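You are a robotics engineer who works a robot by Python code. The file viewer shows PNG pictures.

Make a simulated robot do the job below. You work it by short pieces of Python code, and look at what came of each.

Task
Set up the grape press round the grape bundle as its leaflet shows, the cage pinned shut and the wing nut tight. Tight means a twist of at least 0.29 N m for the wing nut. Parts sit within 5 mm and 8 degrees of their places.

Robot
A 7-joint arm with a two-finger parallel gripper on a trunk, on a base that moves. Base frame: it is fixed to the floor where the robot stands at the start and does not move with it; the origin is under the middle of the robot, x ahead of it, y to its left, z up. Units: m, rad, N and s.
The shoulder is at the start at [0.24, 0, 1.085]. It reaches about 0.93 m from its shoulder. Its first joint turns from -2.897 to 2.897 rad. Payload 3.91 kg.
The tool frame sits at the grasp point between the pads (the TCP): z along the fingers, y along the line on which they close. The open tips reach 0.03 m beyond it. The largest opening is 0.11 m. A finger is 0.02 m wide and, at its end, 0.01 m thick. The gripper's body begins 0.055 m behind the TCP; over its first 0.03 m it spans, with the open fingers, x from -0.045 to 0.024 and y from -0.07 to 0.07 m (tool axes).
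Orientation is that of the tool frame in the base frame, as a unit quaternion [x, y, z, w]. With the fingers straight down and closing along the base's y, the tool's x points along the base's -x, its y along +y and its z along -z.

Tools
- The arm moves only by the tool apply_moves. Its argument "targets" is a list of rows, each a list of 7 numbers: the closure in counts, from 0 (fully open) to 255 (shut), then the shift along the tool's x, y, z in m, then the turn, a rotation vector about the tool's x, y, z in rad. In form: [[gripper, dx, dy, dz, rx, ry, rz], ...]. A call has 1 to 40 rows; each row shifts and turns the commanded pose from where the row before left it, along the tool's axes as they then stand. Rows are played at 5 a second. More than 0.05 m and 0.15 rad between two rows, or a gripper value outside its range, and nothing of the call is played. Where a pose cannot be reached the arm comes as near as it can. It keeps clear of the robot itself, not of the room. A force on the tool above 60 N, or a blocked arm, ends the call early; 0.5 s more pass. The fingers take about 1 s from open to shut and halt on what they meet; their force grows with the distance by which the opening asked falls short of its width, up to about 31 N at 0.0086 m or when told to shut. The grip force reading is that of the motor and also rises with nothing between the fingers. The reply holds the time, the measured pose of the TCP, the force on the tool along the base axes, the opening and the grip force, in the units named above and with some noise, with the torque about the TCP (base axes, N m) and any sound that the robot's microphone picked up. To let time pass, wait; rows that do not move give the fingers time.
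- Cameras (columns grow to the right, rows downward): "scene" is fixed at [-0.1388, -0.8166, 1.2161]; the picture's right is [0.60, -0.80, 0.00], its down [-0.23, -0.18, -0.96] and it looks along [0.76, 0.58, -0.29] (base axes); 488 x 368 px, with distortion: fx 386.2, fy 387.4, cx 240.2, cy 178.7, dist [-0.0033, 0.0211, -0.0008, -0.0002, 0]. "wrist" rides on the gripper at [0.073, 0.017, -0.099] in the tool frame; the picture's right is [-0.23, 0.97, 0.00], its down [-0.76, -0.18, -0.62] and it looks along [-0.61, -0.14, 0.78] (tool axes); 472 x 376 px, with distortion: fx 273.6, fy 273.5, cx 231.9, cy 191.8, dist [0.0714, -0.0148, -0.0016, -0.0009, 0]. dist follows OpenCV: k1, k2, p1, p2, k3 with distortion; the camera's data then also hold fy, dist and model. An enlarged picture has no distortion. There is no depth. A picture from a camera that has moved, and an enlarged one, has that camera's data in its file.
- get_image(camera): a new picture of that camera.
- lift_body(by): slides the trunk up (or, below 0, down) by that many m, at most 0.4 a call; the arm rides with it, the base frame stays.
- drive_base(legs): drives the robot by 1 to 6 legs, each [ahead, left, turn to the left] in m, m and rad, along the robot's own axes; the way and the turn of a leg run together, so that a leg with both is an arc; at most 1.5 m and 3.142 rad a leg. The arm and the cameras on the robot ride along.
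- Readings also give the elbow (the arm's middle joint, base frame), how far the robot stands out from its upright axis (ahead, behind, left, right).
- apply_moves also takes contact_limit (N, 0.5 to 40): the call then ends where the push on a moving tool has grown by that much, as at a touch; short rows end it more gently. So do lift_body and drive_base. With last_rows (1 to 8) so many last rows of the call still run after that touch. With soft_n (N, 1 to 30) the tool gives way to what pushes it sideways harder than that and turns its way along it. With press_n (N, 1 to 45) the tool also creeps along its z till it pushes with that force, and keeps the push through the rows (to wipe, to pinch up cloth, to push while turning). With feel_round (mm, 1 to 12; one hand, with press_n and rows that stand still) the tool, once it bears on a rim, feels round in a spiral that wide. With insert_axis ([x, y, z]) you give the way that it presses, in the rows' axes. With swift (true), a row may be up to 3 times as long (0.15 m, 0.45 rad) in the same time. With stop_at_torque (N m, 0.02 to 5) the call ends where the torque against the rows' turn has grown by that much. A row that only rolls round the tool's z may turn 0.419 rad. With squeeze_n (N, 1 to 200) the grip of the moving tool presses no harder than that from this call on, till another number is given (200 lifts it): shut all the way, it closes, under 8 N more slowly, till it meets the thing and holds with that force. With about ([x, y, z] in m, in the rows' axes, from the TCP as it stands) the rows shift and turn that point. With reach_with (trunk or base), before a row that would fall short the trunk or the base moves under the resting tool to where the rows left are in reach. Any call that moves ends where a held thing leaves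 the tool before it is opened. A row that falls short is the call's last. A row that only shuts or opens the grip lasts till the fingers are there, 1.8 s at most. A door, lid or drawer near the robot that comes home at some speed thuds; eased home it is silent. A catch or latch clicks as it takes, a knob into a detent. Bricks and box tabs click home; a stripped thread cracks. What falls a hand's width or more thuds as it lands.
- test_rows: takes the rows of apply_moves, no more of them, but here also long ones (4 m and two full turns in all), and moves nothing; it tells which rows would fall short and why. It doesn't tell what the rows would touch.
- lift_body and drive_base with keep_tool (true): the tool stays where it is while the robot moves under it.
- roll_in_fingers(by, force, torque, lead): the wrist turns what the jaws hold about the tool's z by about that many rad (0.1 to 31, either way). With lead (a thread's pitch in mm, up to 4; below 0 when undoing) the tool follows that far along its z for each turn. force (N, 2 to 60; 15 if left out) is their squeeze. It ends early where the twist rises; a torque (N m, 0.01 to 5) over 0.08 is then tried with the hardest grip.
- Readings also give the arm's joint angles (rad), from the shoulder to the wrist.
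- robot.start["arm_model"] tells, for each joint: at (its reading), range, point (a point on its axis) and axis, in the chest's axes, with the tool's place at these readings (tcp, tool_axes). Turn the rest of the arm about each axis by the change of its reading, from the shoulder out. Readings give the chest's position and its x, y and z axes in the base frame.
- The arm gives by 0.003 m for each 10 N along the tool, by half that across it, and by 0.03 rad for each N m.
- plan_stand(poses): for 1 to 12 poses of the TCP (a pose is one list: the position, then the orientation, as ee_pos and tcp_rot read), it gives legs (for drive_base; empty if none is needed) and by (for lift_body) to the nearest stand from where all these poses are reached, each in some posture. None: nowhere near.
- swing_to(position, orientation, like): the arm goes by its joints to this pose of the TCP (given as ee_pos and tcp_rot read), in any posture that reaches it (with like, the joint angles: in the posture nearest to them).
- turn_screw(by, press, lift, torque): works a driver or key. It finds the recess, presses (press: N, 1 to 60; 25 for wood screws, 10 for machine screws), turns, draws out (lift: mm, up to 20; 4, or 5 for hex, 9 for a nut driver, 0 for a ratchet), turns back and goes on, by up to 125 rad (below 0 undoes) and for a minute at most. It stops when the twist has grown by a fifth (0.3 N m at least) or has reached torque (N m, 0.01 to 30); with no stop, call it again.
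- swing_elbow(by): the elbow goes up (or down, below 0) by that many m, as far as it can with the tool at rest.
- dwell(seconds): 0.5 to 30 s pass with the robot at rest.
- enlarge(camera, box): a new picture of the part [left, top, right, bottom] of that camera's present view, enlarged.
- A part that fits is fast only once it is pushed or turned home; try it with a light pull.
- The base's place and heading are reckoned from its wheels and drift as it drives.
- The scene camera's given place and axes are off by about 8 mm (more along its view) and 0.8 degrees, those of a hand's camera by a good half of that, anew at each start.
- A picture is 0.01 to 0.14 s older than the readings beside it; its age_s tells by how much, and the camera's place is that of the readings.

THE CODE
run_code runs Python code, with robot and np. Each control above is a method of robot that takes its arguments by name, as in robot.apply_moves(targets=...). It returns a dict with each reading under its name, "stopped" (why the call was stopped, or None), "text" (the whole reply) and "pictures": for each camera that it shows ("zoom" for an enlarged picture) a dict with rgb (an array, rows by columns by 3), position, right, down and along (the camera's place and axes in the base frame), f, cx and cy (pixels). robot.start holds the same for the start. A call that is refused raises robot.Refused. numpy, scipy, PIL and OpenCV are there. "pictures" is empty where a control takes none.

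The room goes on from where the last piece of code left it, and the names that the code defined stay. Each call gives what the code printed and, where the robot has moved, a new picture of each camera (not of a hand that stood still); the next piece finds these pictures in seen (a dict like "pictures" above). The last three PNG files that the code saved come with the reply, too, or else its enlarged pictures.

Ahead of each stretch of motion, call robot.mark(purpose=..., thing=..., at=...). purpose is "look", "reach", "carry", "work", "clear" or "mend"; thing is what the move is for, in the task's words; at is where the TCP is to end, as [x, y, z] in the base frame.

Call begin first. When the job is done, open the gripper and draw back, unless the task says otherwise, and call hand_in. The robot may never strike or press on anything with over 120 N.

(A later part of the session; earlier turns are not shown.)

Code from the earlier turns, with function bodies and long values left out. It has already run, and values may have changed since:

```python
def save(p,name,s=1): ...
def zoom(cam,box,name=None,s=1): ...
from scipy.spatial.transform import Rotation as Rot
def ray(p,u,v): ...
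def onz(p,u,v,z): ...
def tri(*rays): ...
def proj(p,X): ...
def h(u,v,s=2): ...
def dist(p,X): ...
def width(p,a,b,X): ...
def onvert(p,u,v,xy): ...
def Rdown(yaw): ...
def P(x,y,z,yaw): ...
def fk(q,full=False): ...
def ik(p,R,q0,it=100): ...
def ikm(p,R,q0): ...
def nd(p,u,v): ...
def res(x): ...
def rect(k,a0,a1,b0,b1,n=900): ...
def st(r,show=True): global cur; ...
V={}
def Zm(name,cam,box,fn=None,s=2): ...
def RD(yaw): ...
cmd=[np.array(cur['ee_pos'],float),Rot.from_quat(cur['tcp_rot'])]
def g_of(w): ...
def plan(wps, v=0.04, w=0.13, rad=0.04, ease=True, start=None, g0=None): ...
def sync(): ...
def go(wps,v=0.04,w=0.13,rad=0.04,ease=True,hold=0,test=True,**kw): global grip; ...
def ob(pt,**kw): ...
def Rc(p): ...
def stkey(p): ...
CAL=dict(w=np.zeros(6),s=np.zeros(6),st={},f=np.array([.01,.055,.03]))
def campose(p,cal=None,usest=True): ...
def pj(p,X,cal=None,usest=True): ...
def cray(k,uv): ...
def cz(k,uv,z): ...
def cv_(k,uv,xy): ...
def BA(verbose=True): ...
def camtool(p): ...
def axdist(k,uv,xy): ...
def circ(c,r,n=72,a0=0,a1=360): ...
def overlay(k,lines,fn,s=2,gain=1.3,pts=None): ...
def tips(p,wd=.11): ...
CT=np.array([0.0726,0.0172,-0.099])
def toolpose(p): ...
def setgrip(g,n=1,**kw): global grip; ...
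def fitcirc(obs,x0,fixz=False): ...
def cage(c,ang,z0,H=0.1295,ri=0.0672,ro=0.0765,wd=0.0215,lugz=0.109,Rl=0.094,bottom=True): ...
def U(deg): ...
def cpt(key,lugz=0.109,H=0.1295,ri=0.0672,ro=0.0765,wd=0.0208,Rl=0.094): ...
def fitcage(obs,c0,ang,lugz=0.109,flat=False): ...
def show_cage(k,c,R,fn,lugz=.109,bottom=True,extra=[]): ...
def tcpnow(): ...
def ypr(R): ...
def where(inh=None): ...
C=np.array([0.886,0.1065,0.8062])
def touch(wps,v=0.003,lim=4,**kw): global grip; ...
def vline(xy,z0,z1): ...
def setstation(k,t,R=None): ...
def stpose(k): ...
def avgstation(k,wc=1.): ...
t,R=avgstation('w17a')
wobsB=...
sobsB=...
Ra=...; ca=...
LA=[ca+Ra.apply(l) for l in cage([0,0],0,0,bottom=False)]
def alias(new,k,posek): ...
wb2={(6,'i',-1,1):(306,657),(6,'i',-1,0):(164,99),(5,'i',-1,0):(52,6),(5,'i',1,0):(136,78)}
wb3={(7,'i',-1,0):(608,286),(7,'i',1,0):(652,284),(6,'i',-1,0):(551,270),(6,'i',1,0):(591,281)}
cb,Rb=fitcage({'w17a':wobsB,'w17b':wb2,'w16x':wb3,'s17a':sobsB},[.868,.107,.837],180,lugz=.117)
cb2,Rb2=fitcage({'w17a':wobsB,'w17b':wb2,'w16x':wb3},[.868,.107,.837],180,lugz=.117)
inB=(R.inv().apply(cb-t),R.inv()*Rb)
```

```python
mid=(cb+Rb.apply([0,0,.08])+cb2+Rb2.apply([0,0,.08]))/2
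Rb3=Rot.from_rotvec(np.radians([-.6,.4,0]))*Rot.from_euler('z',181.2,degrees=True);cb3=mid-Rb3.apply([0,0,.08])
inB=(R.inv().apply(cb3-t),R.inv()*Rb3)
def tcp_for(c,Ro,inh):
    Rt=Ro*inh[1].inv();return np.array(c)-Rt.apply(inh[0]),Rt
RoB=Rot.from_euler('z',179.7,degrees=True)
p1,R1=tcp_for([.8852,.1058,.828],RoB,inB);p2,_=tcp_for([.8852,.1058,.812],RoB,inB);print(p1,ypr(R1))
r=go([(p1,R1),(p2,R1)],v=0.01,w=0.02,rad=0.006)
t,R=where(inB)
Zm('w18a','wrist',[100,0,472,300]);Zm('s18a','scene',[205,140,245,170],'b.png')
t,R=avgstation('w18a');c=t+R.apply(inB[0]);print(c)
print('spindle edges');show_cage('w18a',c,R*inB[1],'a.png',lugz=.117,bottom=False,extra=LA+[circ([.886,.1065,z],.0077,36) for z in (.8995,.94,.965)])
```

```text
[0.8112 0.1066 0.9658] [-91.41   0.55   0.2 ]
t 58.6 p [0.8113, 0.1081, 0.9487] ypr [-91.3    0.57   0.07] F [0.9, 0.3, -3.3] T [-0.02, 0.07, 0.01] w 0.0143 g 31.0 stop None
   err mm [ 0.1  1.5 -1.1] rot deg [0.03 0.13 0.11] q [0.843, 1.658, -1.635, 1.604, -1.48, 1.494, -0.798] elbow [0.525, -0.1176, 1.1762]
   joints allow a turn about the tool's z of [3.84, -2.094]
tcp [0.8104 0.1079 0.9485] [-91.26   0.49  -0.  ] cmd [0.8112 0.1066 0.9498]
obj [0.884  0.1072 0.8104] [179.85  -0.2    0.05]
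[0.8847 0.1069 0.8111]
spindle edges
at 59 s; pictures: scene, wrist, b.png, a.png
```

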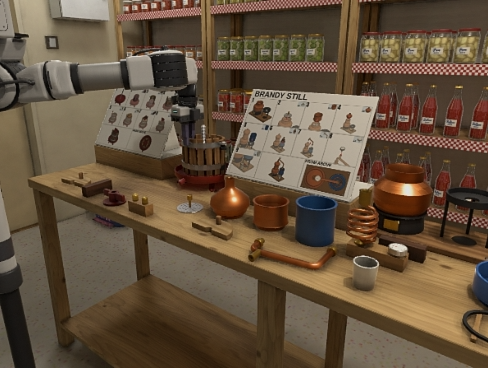

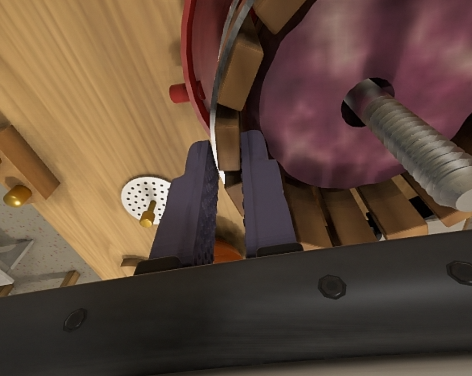

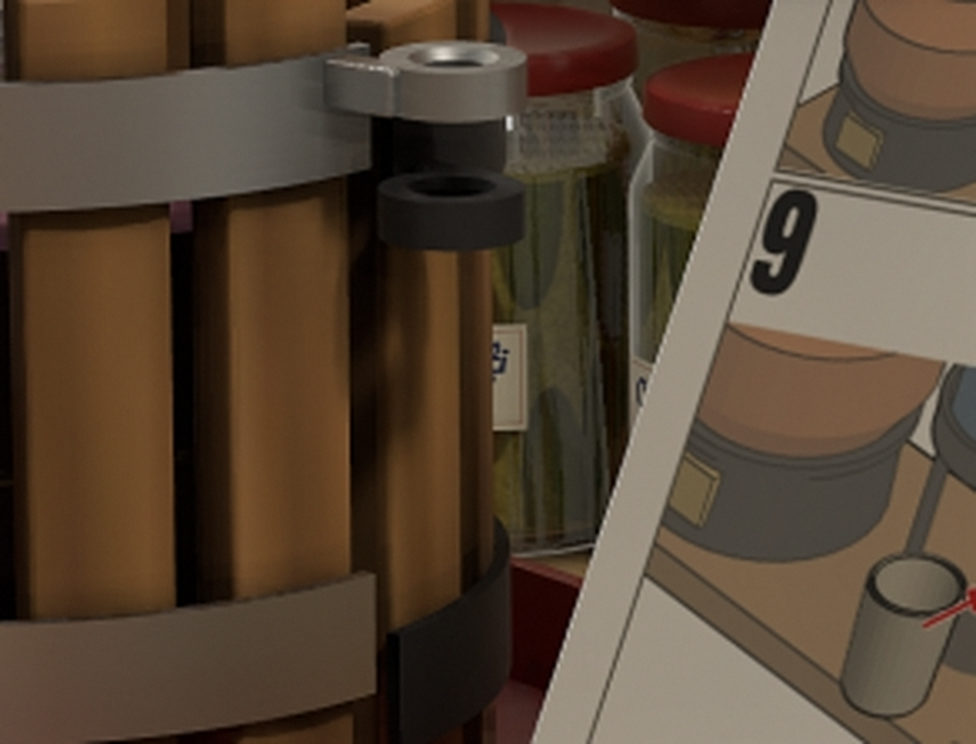

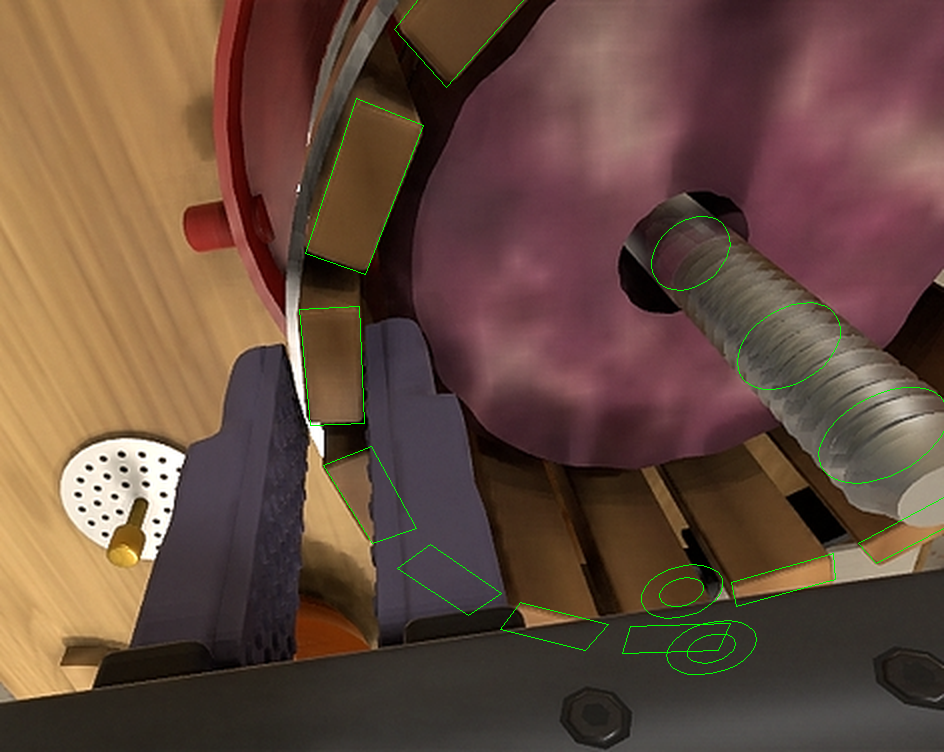

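```python
p3,_=tcp_for([.8852,.1058,.795],RoB,inB)
r=touch([(p3,R1)],v=0.0025,lim=4)
t,R=where(inB)
Zm('s19a','scene',[205,140,245,170],'a.png');Zm('s19b','scene',[165,115,245,195],'b.png');
```

```text
t 60.5 p [0.8113, 0.1089, 0.9387] ypr [-91.3    0.49   0.16] F [0.0, -0.5, -2.5] T [-0.01, 0.06, 0.01] w 0.0143 g 31.2 stop stopped in row 7: the force on the tool changed by as much as was asked; the commanded pose now lies on the row's line, as far along as the tool got
tcp [0.8121 0.1082 0.9381] [-91.15   0.35   0.1 ] cmd [0.8112 0.1066 0.9387]
obj [0.8859 0.1073 0.8002] [179.95  -0.1    0.19]
at 60 s; pictures: scene, wrist, a.png, b.png
```

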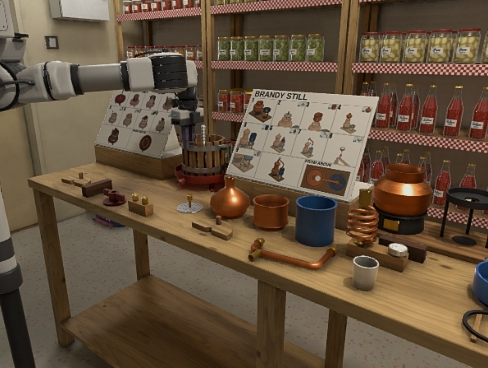

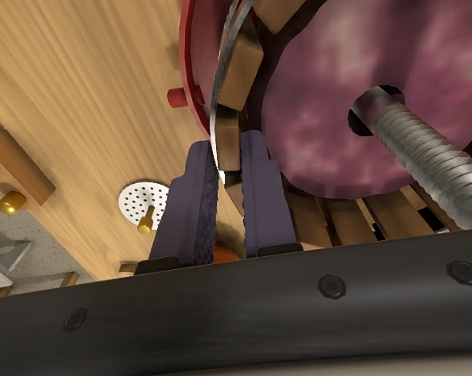

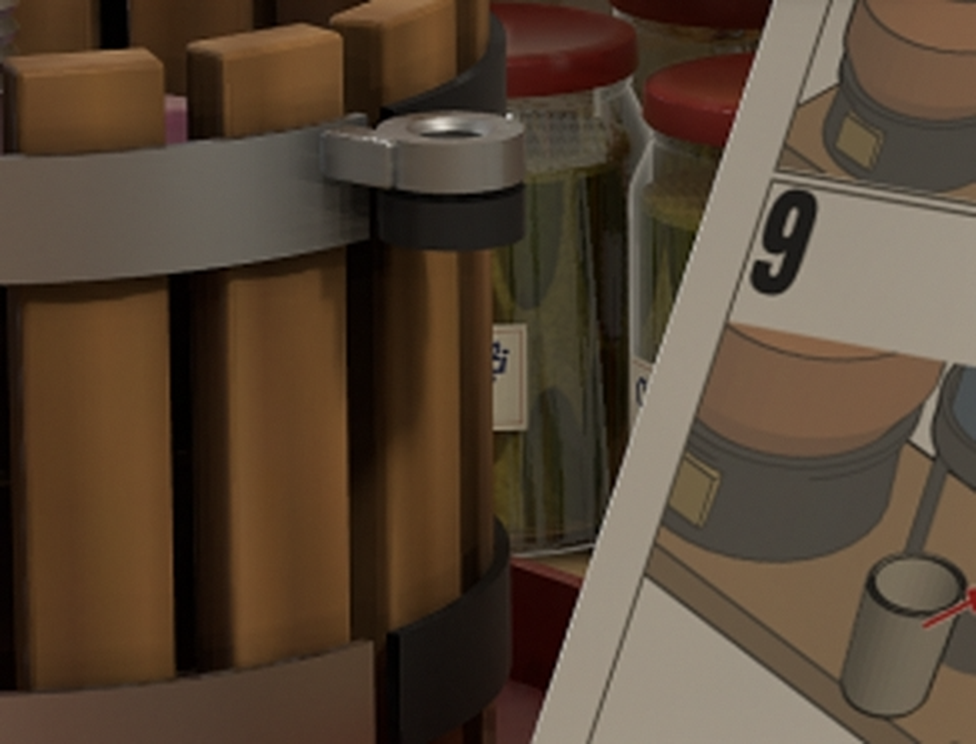

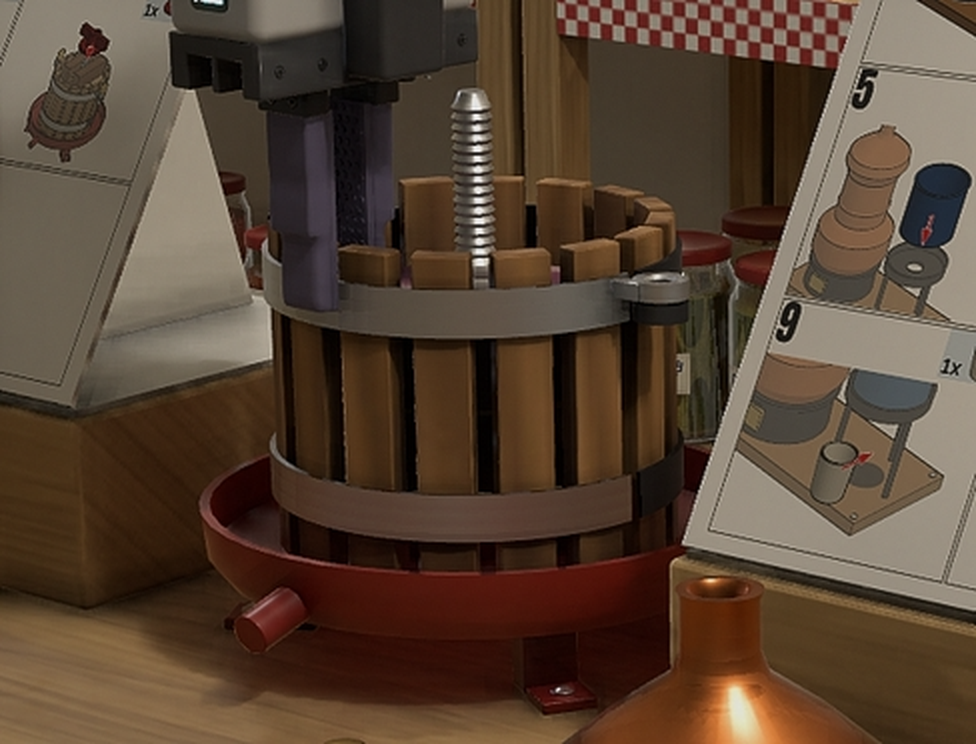

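```python
pinA=tri(cray('S_nut',(604,285)),cray('w1a',(349,292)),cray('W0',(318,194)));pinB=tri(cray('S_nut',(760,335)),cray('w1a',(212,324)),cray('W0',(238,212)));print(pinA,pinB)
print('head top',cv_('S_nut',(603,250),pinA[0]),'bottom',cv_('S_nut',(608,364),pinA[0]),'r',axdist('S_nut',(555,300),pinA[0]),axdist('S_nut',(654,300),pinA[0]))
robot.mark(purpose='clear',thing='light cage half',at=[0.80,0.106,1.0])
r=setgrip(g_of(.034),2)
r=go([(cmd[0]+[0,0,.04],R1),((0.80,0.107,1.0),-90)],v=0.03,rad=0.02,ease=False)
Zm('w20a','wrist',[250,130,430,270],'a.png');Zm('s20a','scene',[170,130,230,175],'b.png');avgstation('w20a')
robot.mark(purpose='reach',thing='pin',at=[0.5567,0.045,0.826])
r=go([((0.60,0.055,0.96),-90),((pinB[0][0],pinB[0][1],0.92),-90),((pinB[0][0],pinB[0][1],0.865),-90)],rad=0.04)
Zm('w21a','wrist',[100,0,372,220],'c.png');t,R=avgstation('w21a');print(t)
```

```text
(array([0.5566, 0.0898, 0.8081]), [0.0011, 0.0007, 0.0008]) (array([0.5563, 0.0458, 0.8081]), [0.0014, 0.001, 0.0009])
head top [0.5577 0.089  0.8154] bottom [0.557  0.0895 0.793 ] r -0.007952647184164434 0.009657066841285589
t 61.4 p [0.8113, 0.1089, 0.9387] ypr [-91.3    0.49   0.16] F [-0.1, 0.5, -0.5] T [0.0, -0.03, 0.01] w 0.0345 g 0.0 stop None
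t 62.5 p [0.7996, 0.1091, 1.0004] ypr [-89.84  -0.08  -0.08] F [-0.9, -1.3, -0.7] T [0.02, 0.02, 0.01] w 0.0345 g 0.2 stop None
   err mm [-0.4  2.1  0.4] rot deg [-0.08  0.08  0.16] q [0.86, 1.73, -1.573, 1.635, -1.412, 1.562, -0.801] elbow [0.5198, -0.1177, 1.2028]
   joints allow a turn about the tool's z of [3.84, -2.094]
t 64.8 p [0.5569, 0.0463, 0.8635] ypr [-89.84  -0.16  -0.  ] F [1.0, -0.4, 1.0] T [-0.01, 0.03, 0.0] w 0.0345 g 0.1 stop None
   err mm [ 0.6  0.5 -1.5] rot deg [-0.16 -0.    0.16] q [1.464, 1.613, -1.845, 2.429, -1.756, 1.363, -0.595] elbow [0.3268, -0.2243, 1.1498]
   joints allow a turn about the tool's z of [3.84, -2.443]
[0.5565 0.0464 0.864 ]
at 65 s; pictures: scene, wrist, a.png, b.png, c.png
```

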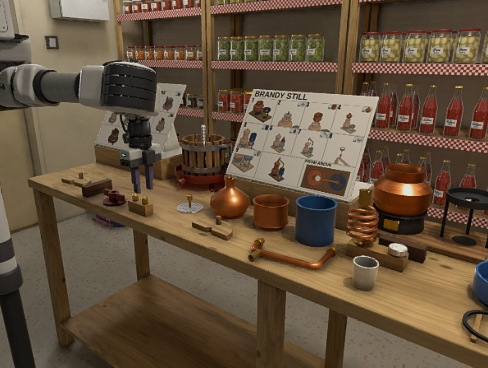

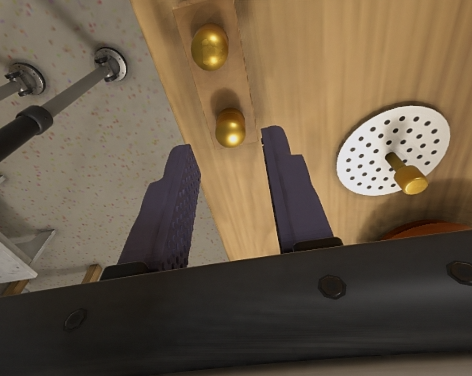

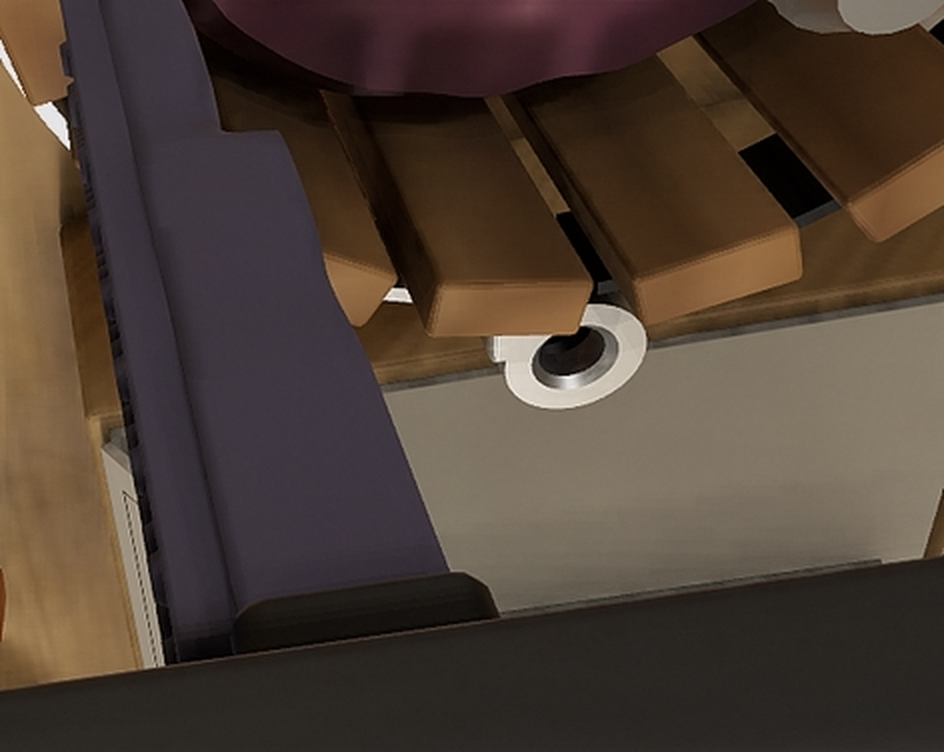

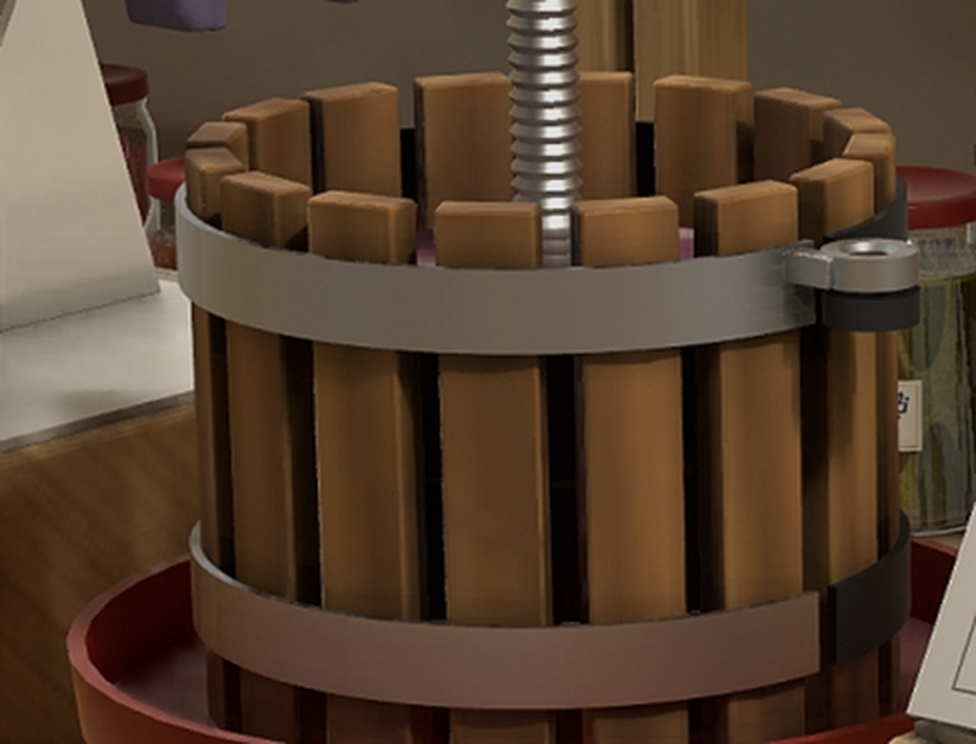

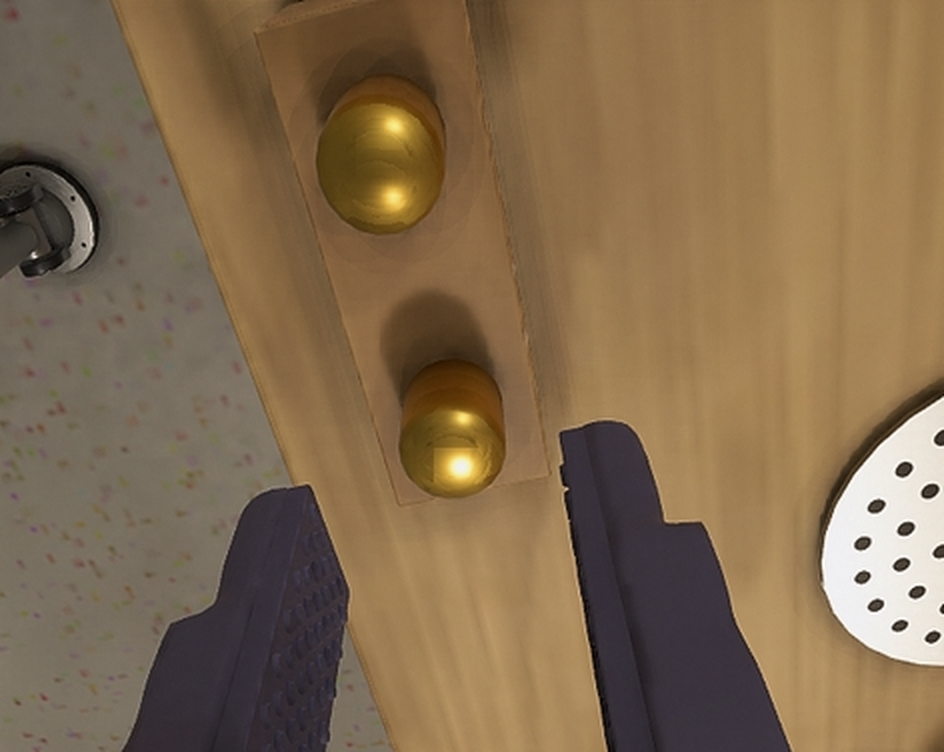

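```python
print([cz('w21a',uv,.793) for uv in [(398,505),(548,475),(255,33)]])
for nm,uvs in [('B',[(401,430),(504,425)]),('A',[(317,155),(445,150)])]:
    xy=(pinB if nm=='B' else pinA)[0];print(nm,[round(axdist('w21a',uv,xy),4) for uv in uvs])
print('near edges',cz('w21a',(455,360),.793),cz('w21a',(388,75),.793))
lugR=fitcirc({'w20a':[(504,365),(647,345),(560,409),(610,395),(520,395),(615,304)]},[.885,.0125,.9165,.0108],True);print(lugR)
print(tri(cray('w20a',(575,356)),cray('s20a',(868,249))))
print(fitcirc({'w20a':[(532,365),(618,347),(568,390),(600,378)]},[.885,.0125,.9165,.006],True))
```

```text
[array([0.5417, 0.0272, 0.793 ]), array([0.571 , 0.0271, 0.793 ]), array([0.542 , 0.1061, 0.793 ])]
B [np.float64(0.008), np.float64(-0.0094)]
A [np.float64(0.007), np.float64(-0.0093)]
near edges [0.5589 0.0528 0.793 ] [0.5592 0.0969 0.793 ]
(array([0.886 , 0.0128, 0.9165, 0.0107]), array([ 0.8, -0.9,  0.9,  1.3, -2.5,  0.3,  0. ]))
(array([0.8855, 0.0136, 0.9169]), [0.0003, 0.0003])
(array([0.8859, 0.0124, 0.9165, 0.0064]), array([-0. ,  0. ,  0.1, -0.2, -0. ]))
at 65 s; pictures: none, as the robot has not moved
```

```python
r=go([((0.557,0.0443,0.828),-90)],v=0.016)
r=setgrip(255,1)
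assert 0.012<r['gripper_width']<0.02
Zm('w22a','wrist',[170,110,290,230],'a.png');tg,Rg_=avgstation('w22a');print(tg)
robot.mark(purpose='carry',thing='pin',at=[0.8855,0.0128,0.951])
r=go([((0.557,0.0443,0.875),-90)],v=0.015,ease=False)
Zm('s22a','scene',[122,170,170,206],'b.png');print(cur['ee_pos'])
r=go([((0.575,0.0443,0.94),-90),((0.76,0.02,1.02),-90),((0.8855,0.012,1.02),-90),((0.8855,0.012,0.998),-90)],rad=0.05,hold=1)
Zm('w23a','wrist',[170,90,290,210],'c.png');t,R=avgstation('w23a');print(t)
```

```text
t 65.8 p [0.5573, 0.0442, 0.8251] ypr [-89.92  -0.16   0.16] F [0.1, 0.6, -0.3] T [0.02, 0.04, 0.01] w 0.0345 g 0.0 stop None
   err mm [ 0.3 -0.1 -2.9] rot deg [-0.16 -0.16  0.08] q [1.45, 1.569, -1.948, 2.393, -1.857, 1.321, -0.595] elbow [0.3366, -0.2218, 1.1319]
   joints allow a turn about the tool's z of [3.84, -2.443]
t 66.8 p [0.5573, 0.0439, 0.8253] ypr [-89.92  -0.16   0.16] F [-0.6, -0.3, 0.3] T [-0.01, 0.02, -0.01] w 0.0162 g 31.4 stop None
[0.5572 0.0441 0.8263]
t 68.0 p [0.5576, 0.0442, 0.8747] ypr [-89.84  -0.08   0.08] F [-0.6, 0.1, -0.5] T [-0.01, 0.04, 0.01] w 0.0162 g 31.1 stop None
   err mm [ 0.6 -0.1 -0.3] rot deg [-0.08 -0.08  0.16] q [1.471, 1.618, -1.82, 2.431, -1.733, 1.374, -0.604] elbow [0.3314, -0.2245, 1.1545]
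   joints allow a turn about the tool's z of [3.665, -2.443]
[0.5576, 0.0442, 0.8747]
t 70.8 p [0.885, 0.0142, 0.9974] ypr [-89.84  -0.16   0.16] F [0.0, -0.8, -0.8] T [-0.01, -0.02, 0.01] w 0.0162 g 31.3 stop None
   err mm [-0.5  2.2 -0.6] rot deg [-0.16 -0.16  0.16] q [0.771, 1.702, -1.614, 1.175, -1.436, 1.581, -1.173] elbow [0.54, -0.0934, 1.1906]
   joints allow a turn about the tool's z of [4.189, -1.745]
[0.8852 0.0132 0.9971]
at 71 s; pictures: scene, wrist, a.png, b.png, c.png
```

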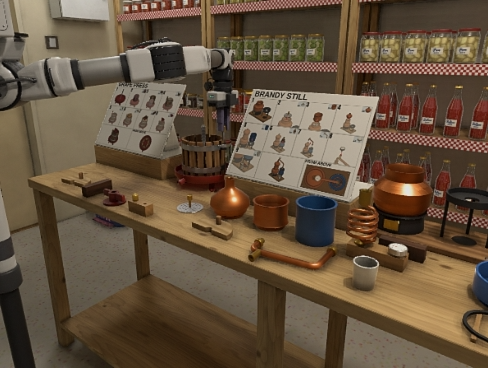

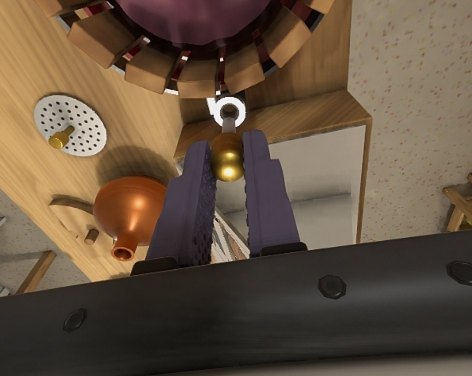

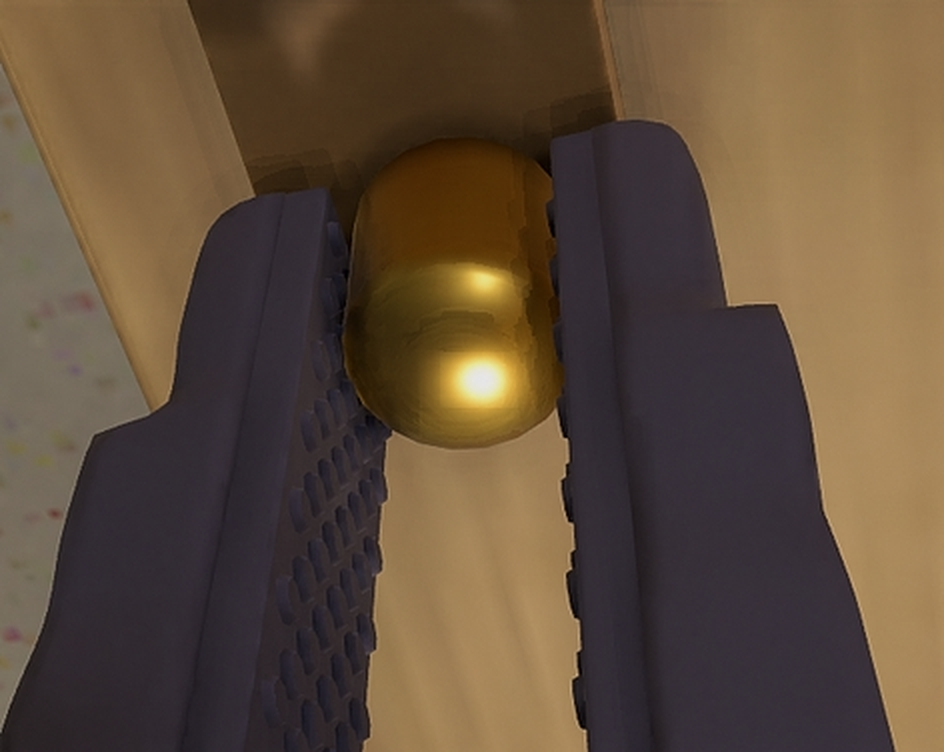

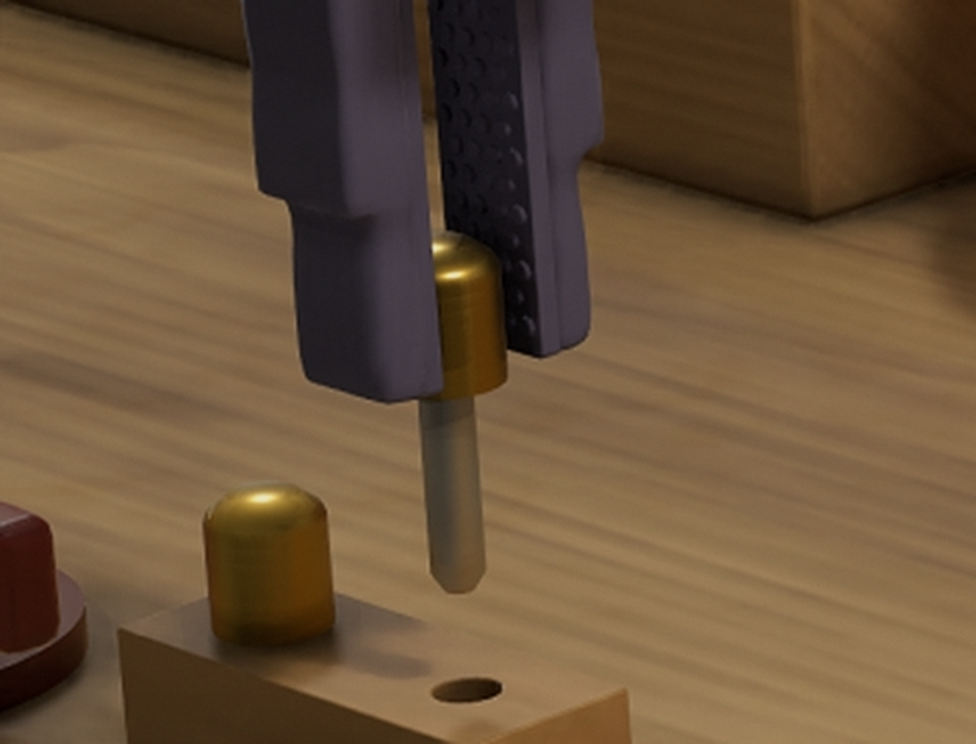

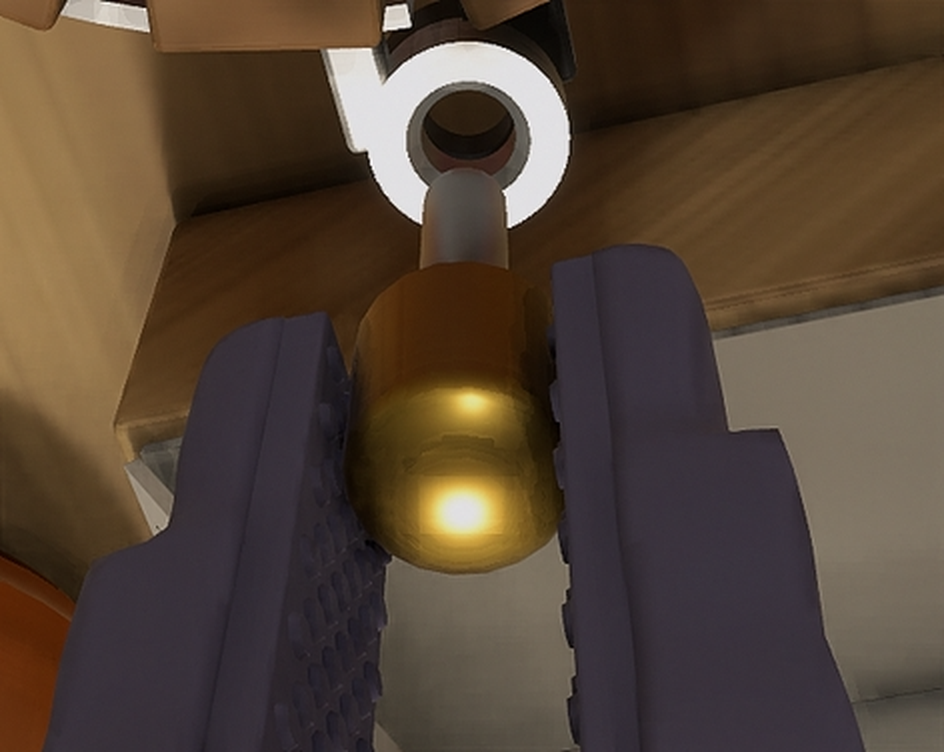

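```python
Zm('s23a','scene',[200,118,244,151],'a.png')
lg=fitcirc({'w23a':[(369,150),(570,135),(470,41),(545,205),(395,205),(540,68),(400,68)]},[.885,.0125,.9165,.0107],True);print(lg)
hb=t[2]-(0.8263-0.793)
hd=fitcirc({'w23a':[(465,263),(400,280),(530,278),(362,325)]},[.885,.0125,hb,.0087],True);print(hd,hd[0][:3]-t)
print([axdist('w23a',uv,t) for uv in [(423,210),(506,210),(420,260),(509,260)]])
print('tip',cv_('s22a',(458,591),[.5575,.0442])-0, 'head bottom', cv_('s22a',(452,386),[.5575,.0442]),[axdist('s22a',uv,[.5575,.0442]) for uv in [(419,410),(474,410),(429,560),(485,560)]])
```

```text
(array([0.8852, 0.0127, 0.9165, 0.0105]), array([-0.2, -1.1,  0.3,  0.4,  0.3,  0.6, -0.4,  0. ]))
(array([0.8855, 0.0134, 0.9638, 0.0094]), array([-1. ,  1. ,  0.3, -0.4,  0. ])) [ 0.0003  0.0001 -0.0333]
[np.float64(0.004286980834124781), np.float64(-0.0036528043057221567), np.float64(0.0042738612227923925), np.float64(-0.0038214883991690538)]
tip [0.5563 0.0451 0.8088] head bottom [0.5573 0.0443 0.8401] [np.float64(-0.00503049935898391), np.float64(0.0026139708712840004), np.float64(-0.0052309725091829445), np.float64(0.0025997251256405234)]
at 71 s; pictures: a.png
```

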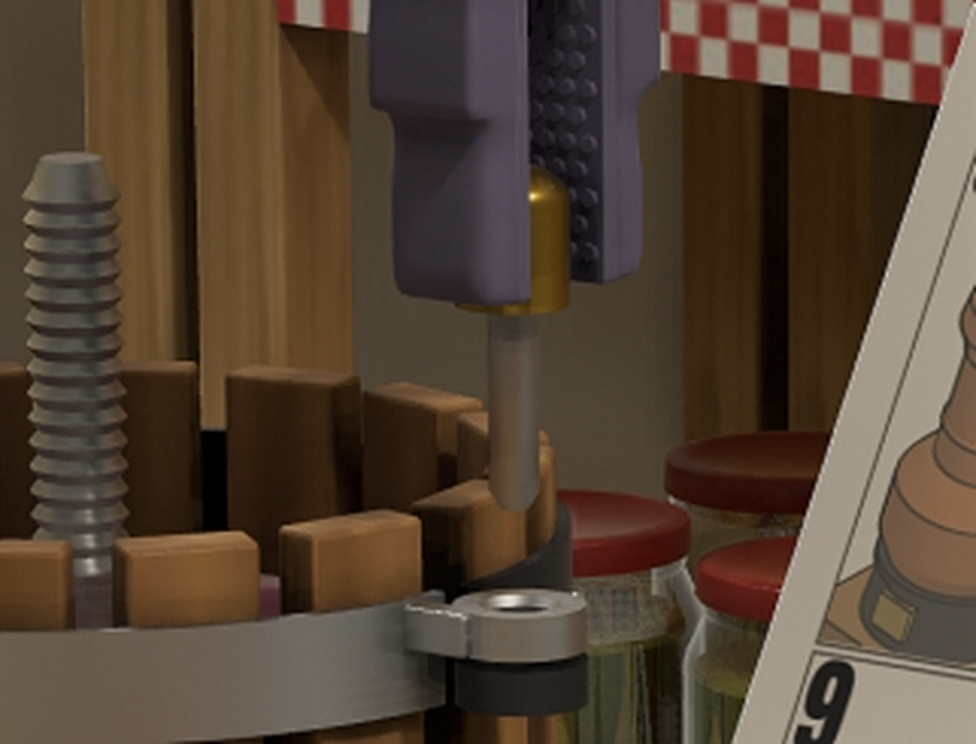

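```python
r=go([((0.8858,0.0114,0.987),-90)],v=0.006,ease=False)
r=touch([((0.8858,0.0114,0.946),-90)],v=0.004,lim=5)
Zm('s24a','scene',[200,125,244,158],'a.png');Zm('w24a','wrist',[150,70,310,230],'b.png');t,R=where()
```

```text
t 71.6 p [0.886, 0.0133, 0.985] ypr [-89.84  -0.08   0.08] F [0.0, 0.0, -0.9] T [-0.03, 0.0, -0.01] w 0.0162 g 31.9 stop None
   err mm [ 0.2  1.9 -2. ] rot deg [-0.08 -0.08  0.16] q [0.77, 1.688, -1.623, 1.175, -1.445, 1.567, -1.175] elbow [0.5427, -0.0943, 1.1886]
   joints allow a turn about the tool's z of [4.189, -1.745]
t 74.5 p [0.8873, 0.0132, 0.9503] ypr [-89.84  -0.08   0.08] F [0.4, -0.5, 0.2] T [0.0, -0.01, 0.01] w 0.0162 g 31.2 stop stopped in row 11: the force on the tool changed by as much as was asked; the commanded pose now lies on the row's line, as far along as the tool got
tcp [0.8866 0.0139 0.949 ] [-89.81  -0.23   0.03] cmd [0.8858 0.0114 0.9503]
at 75 s; pictures: scene, wrist, a.png, b.png
```

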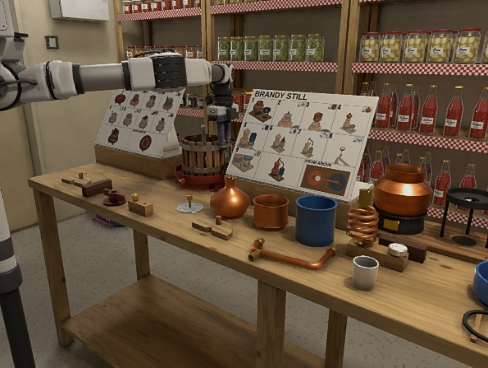

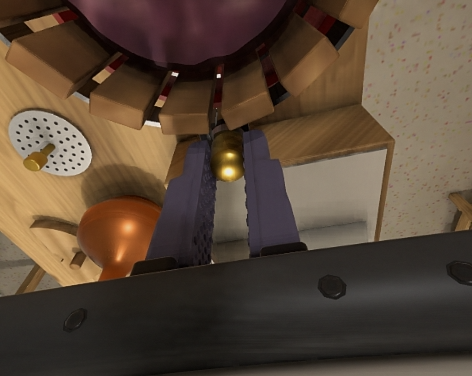

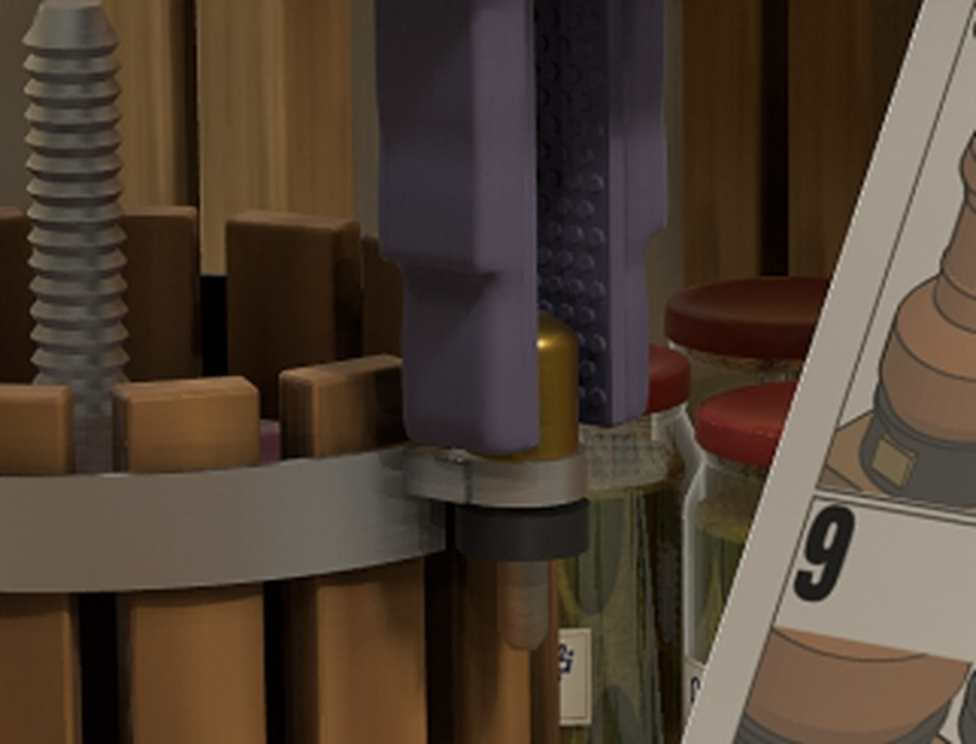

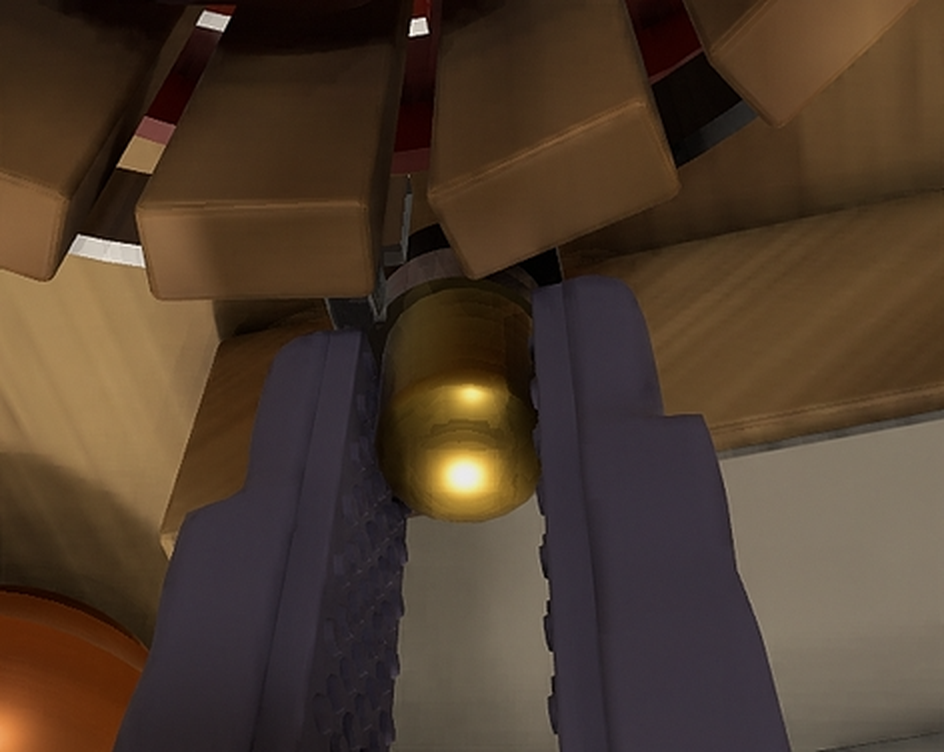

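```python
p0=np.array([0.8137,0.2668,0.8515]);nrm=np.array([-0.866,0,0.5])
def onplane(k,uv,p0,n):
    o,d=cray(k,uv);return o+d*((p0-o)@n)/(d@n)
TR=onplane('s7a',(289,157),p0,nrm);BR=onplane('s10a',(868,415),p0,nrm);print(TR,BR,onplane('w10a',(668,403),p0,nrm))
print('right leaflet',onplane('s7a',(975,290),p0,nrm),onplane('S_press',(746,530),p0,nrm),onplane('s12a',(917,41),p0,nrm))
def handpts():
    P=[]
    for x in np.linspace(-.045,.024,8):
        for y in np.linspace(-.07,.07,15):
            for z in np.linspace(-.055,-.1,4): P.append([x,y,z,0])
    P.append([.080,.019,-.108,.025])
    for z in np.linspace(-.12,-.17,4): P.append([0,0,z,.043])
    P.append([0,0,-.205,.07])
    return np.array(P)
HP=handpts()
def leafclear(t,yaw):
    X=t+RD(yaw).apply(HP[:,:3]);up=np.array([.5,0,.866]);L=np.linalg.norm((TR-BR)[[0,2]])
    a=np.clip((X-BR)@up,0,L);Q=BR+a[:,None]*up;Q[:,1]=np.maximum(X[:,1],min(TR[1],BR[1]))
    d=np.linalg.norm(X-Q,axis=1)-HP[:,3];i=d.argmin();return round(d[i],4),HP[i]
for yaw in (-90,-75,-65,-270,-255,-285):
    print(yaw,[leafclear(np.array([.8855,.2005,z]),yaw) for z in (.95,1.0,1.02)])
```

```text
[0.9596 0.2548 1.1043] [0.8092 0.254  0.8438] [0.8101 0.2568 0.8453]
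right leaflet [ 0.9445 -0.0574  1.0781] [ 0.8101 -0.0575  0.8452] [ 0.9594 -0.0565  1.1038]
-90 [(np.float64(-0.0004), array([ 0.08 ,  0.019, -0.108,  0.025])), (np.float64(0.0246), array([ 0.08 ,  0.019, -0.108,  0.025])), (np.float64(0.0296), array([ 0.024,  0.06 , -0.055,  0.   ]))]
-75 [(np.float64(0.0167), array([ 0.024,  0.06 , -0.1  ,  0.   ])), (np.float64(0.0123), array([ 0.024,  0.07 , -0.085,  0.   ])), (np.float64(0.0127), array([ 0.024,  0.07 , -0.055,  0.   ]))]
-65 [(np.float64(0.0065), array([ 0.024,  0.06 , -0.1  ,  0.   ])), (np.float64(0.0024), array([ 0.024,  0.07 , -0.07 ,  0.   ])), (np.float64(0.004), array([ 0.024,  0.07 , -0.055,  0.   ]))]
-270 [(np.float64(0.0088), array([-0.045, -0.04 , -0.1  ,  0.   ])), (np.float64(0.0086), array([-0.045, -0.07 , -0.1  ,  0.   ])), (np.float64(0.0088), array([-0.045, -0.06 , -0.055,  0.   ]))]
-255 [(np.float64(0.0013), array([-0.045, -0.04 , -0.07 ,  0.   ])), (np.float64(0.0005), array([-0.045, -0.06 , -0.055,  0.   ])), (np.float64(0.0011), array([-0.045, -0.07 , -0.055,  0.   ]))]
-285 [(np.float64(0.011), array([-0.045,  0.   , -0.055,  0.   ])), (np.float64(0.0183), array([-0.045, -0.03 , -0.055,  0.   ])), (np.float64(0.0213), array([-0.045, -0.04 , -0.055,  0.   ]))]
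at 75 s; pictures: none, as the robot has not moved
```

```python
robot.mark(purpose='clear',thing='pin',at=[0.88,0.012,1.0])
r=setgrip(g_of(.03),2)
r=go([((0.8858,0.0114,0.985),-90),((0.87,0.013,1.005),-90)],v=0.03,rad=0.015,ease=False)
robot.mark(purpose='reach',thing='second pin',at=[0.5574,0.0884,0.828])
r=go([((0.76,0.03,1.01),-88),((0.58,0.085,0.95),-78,g_of(.034)),((0.5574,0.0884,0.91),-78),((0.5574,0.0884,0.865),-78)],rad=0.04)
Zm('w25a','wrist',[150,50,310,210],'a.png');t,R=avgstation('w25a');print(t)
Zm('s25a','scene',[170,125,240,180],'b.png')
pA=np.array([.5574,.0884])
overlay('w25a',[circ([*pA,.793],.0087),circ([*pA,.809],.0087)],'a.png')
```

```text
t 75.5 p [0.8873, 0.0132, 0.9503] ypr [-89.84  -0.08   0.08] F [0.0, 0.8, -0.1] T [0.03, -0.04, 0.04] w 0.0304 g 0.1 stop None
t 76.7 p [0.8702, 0.0135, 1.004] ypr [-89.84  -0.08   0.08] F [-0.1, 0.2, 0.4] T [0.02, 0.02, -0.02] w 0.0304 g 0.1 stop None
   err mm [ 0.2  0.5 -1. ] rot deg [-0.08 -0.08  0.16] q [0.819, 1.717, -1.604, 1.26, -1.424, 1.585, -1.134] elbow [0.5272, -0.1056, 1.1971]
   joints allow a turn about the tool's z of [4.189, -1.745]
t 79.6 p [0.5586, 0.0884, 0.8641] ypr [-77.82  -0.05  -0.25] F [0.0, 0.3, 0.5] T [0.02, -0.03, 0.02] w 0.0349 g 0.2 stop None
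   err mm [ 1.2  0.  -0.9] rot deg [-0.11  0.23  0.18] q [1.332, 1.613, -1.864, 2.447, -1.77, 1.356, -0.656] elbow [0.376, -0.2103, 1.1566]
   joints allow a turn about the tool's z of [3.84, -2.269]
[0.5578 0.0888 0.8644]
at 80 s; pictures: scene, wrist, b.png, a.png
```

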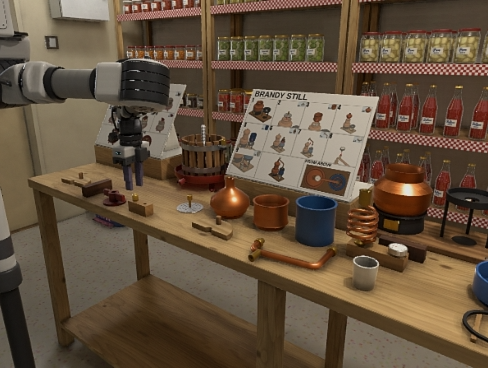

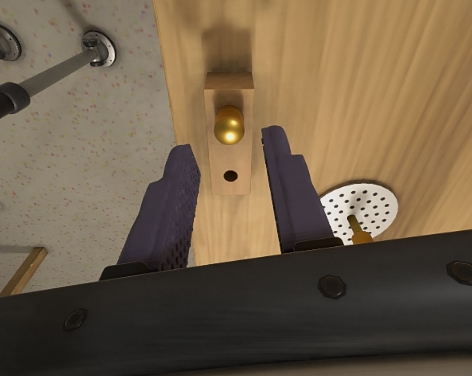

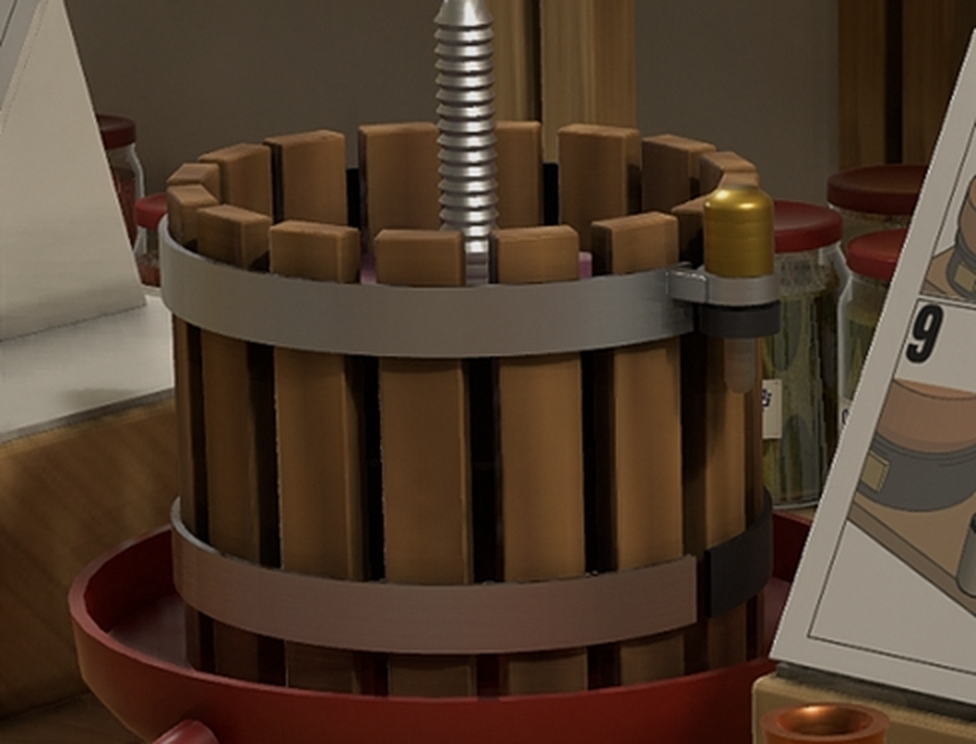

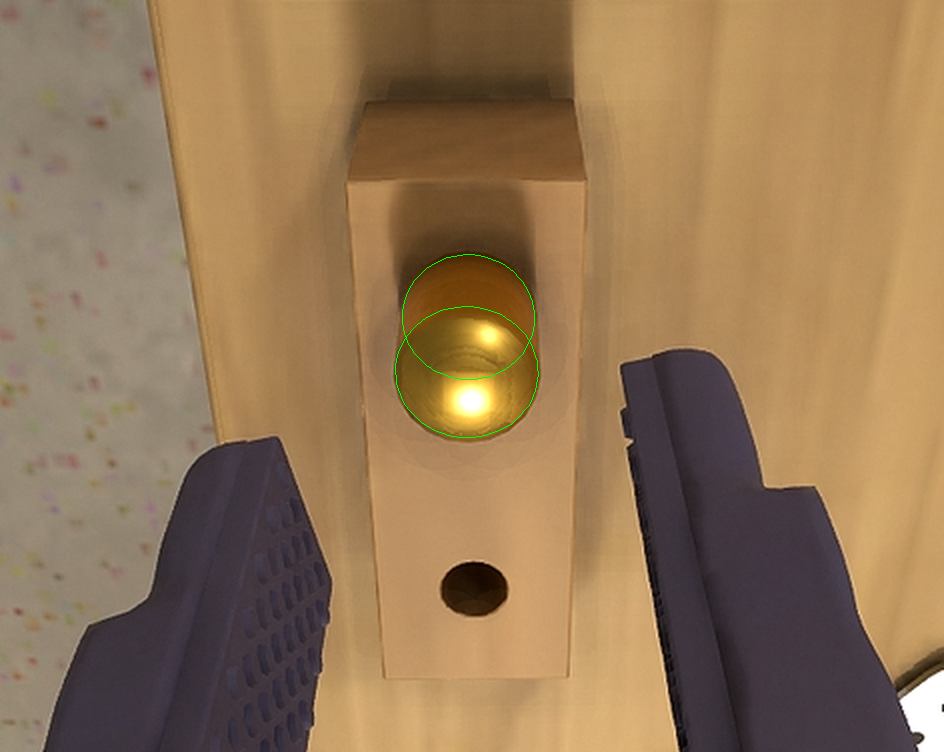

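```python
r=go([((0.557,0.0881,0.829),-78)],v=0.016)
r=setgrip(255,1)
assert 0.012<r['gripper_width']<0.02
Zm('w26a','wrist',[170,110,290,230]);tg,Rg_=avgstation('w26a');print(tg)
robot.mark(purpose='carry',thing='second pin',at=[0.8855,0.2005,0.951])
r=go([((0.557,0.0881,0.865),-78)],v=0.015,ease=False)
r=go([((0.565,0.092,0.94),-78),((0.76,0.195,1.015),-78),((0.8855,0.1995,1.015),-78),((0.8855,0.1995,0.998),-78)],v=0.035,rad=0.04,hold=1)
Zm('w27a','wrist',[170,90,290,210],'a.png');t,R=avgstation('w27a');print(t)
Zm('s27a','scene',[160,85,230,160],'b.png');
```

```text
t 80.8 p [0.5572, 0.0888, 0.8278] ypr [-77.66  -0.05  -0.25] F [0.1, 0.5, -0.7] T [-0.01, -0.01, 0.01] w 0.0349 g 0.0 stop None
   err mm [ 0.2  0.7 -1.2] rot deg [-0.11  0.23  0.34] q [1.319, 1.555, -1.962, 2.412, -1.876, 1.33, -0.653] elbow [0.3809, -0.2099, 1.1312]
   joints allow a turn about the tool's z of [4.014, -2.443]
t 81.6 p [0.557, 0.0884, 0.8277] ypr [-77.82   0.     0.  ] F [0.0, 0.6, -0.4] T [0.0, -0.01, 0.02] w 0.0163 g 31.2 stop None
[0.5573 0.0884 0.8279]
t 82.6 p [0.5557, 0.0884, 0.8643] ypr [-77.82  -0.07  -0.09] F [0.4, 0.7, -1.1] T [-0.01, -0.01, -0.02] w 0.0163 g 30.8 stop None
   err mm [-1.3  0.3 -0.7] rot deg [-0.09  0.07  0.18] q [1.34, 1.609, -1.866, 2.452, -1.778, 1.356, -0.658] elbow [0.3723, -0.2141, 1.1524]
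   joints allow a turn about the tool's z of [3.84, -2.269]
t 86.0 p [0.8849, 0.2009, 0.9966] ypr [-77.66   0.     0.  ] F [-0.2, -0.1, -0.7] T [-0.03, -0.01, -0.03] w 0.0163 g 31.1 stop None
   err mm [-0.6  1.4 -1.4] rot deg [0.   0.   0.34] q [0.496, 1.709, -1.621, 1.218, -1.426, 1.573, -1.068] elbow [0.5894, -0.008, 1.1974]
   joints allow a turn about the tool's z of [4.189, -1.92]
[0.8854 0.2011 0.9968]
at 86 s; pictures: scene, wrist, a.png, b.png
```

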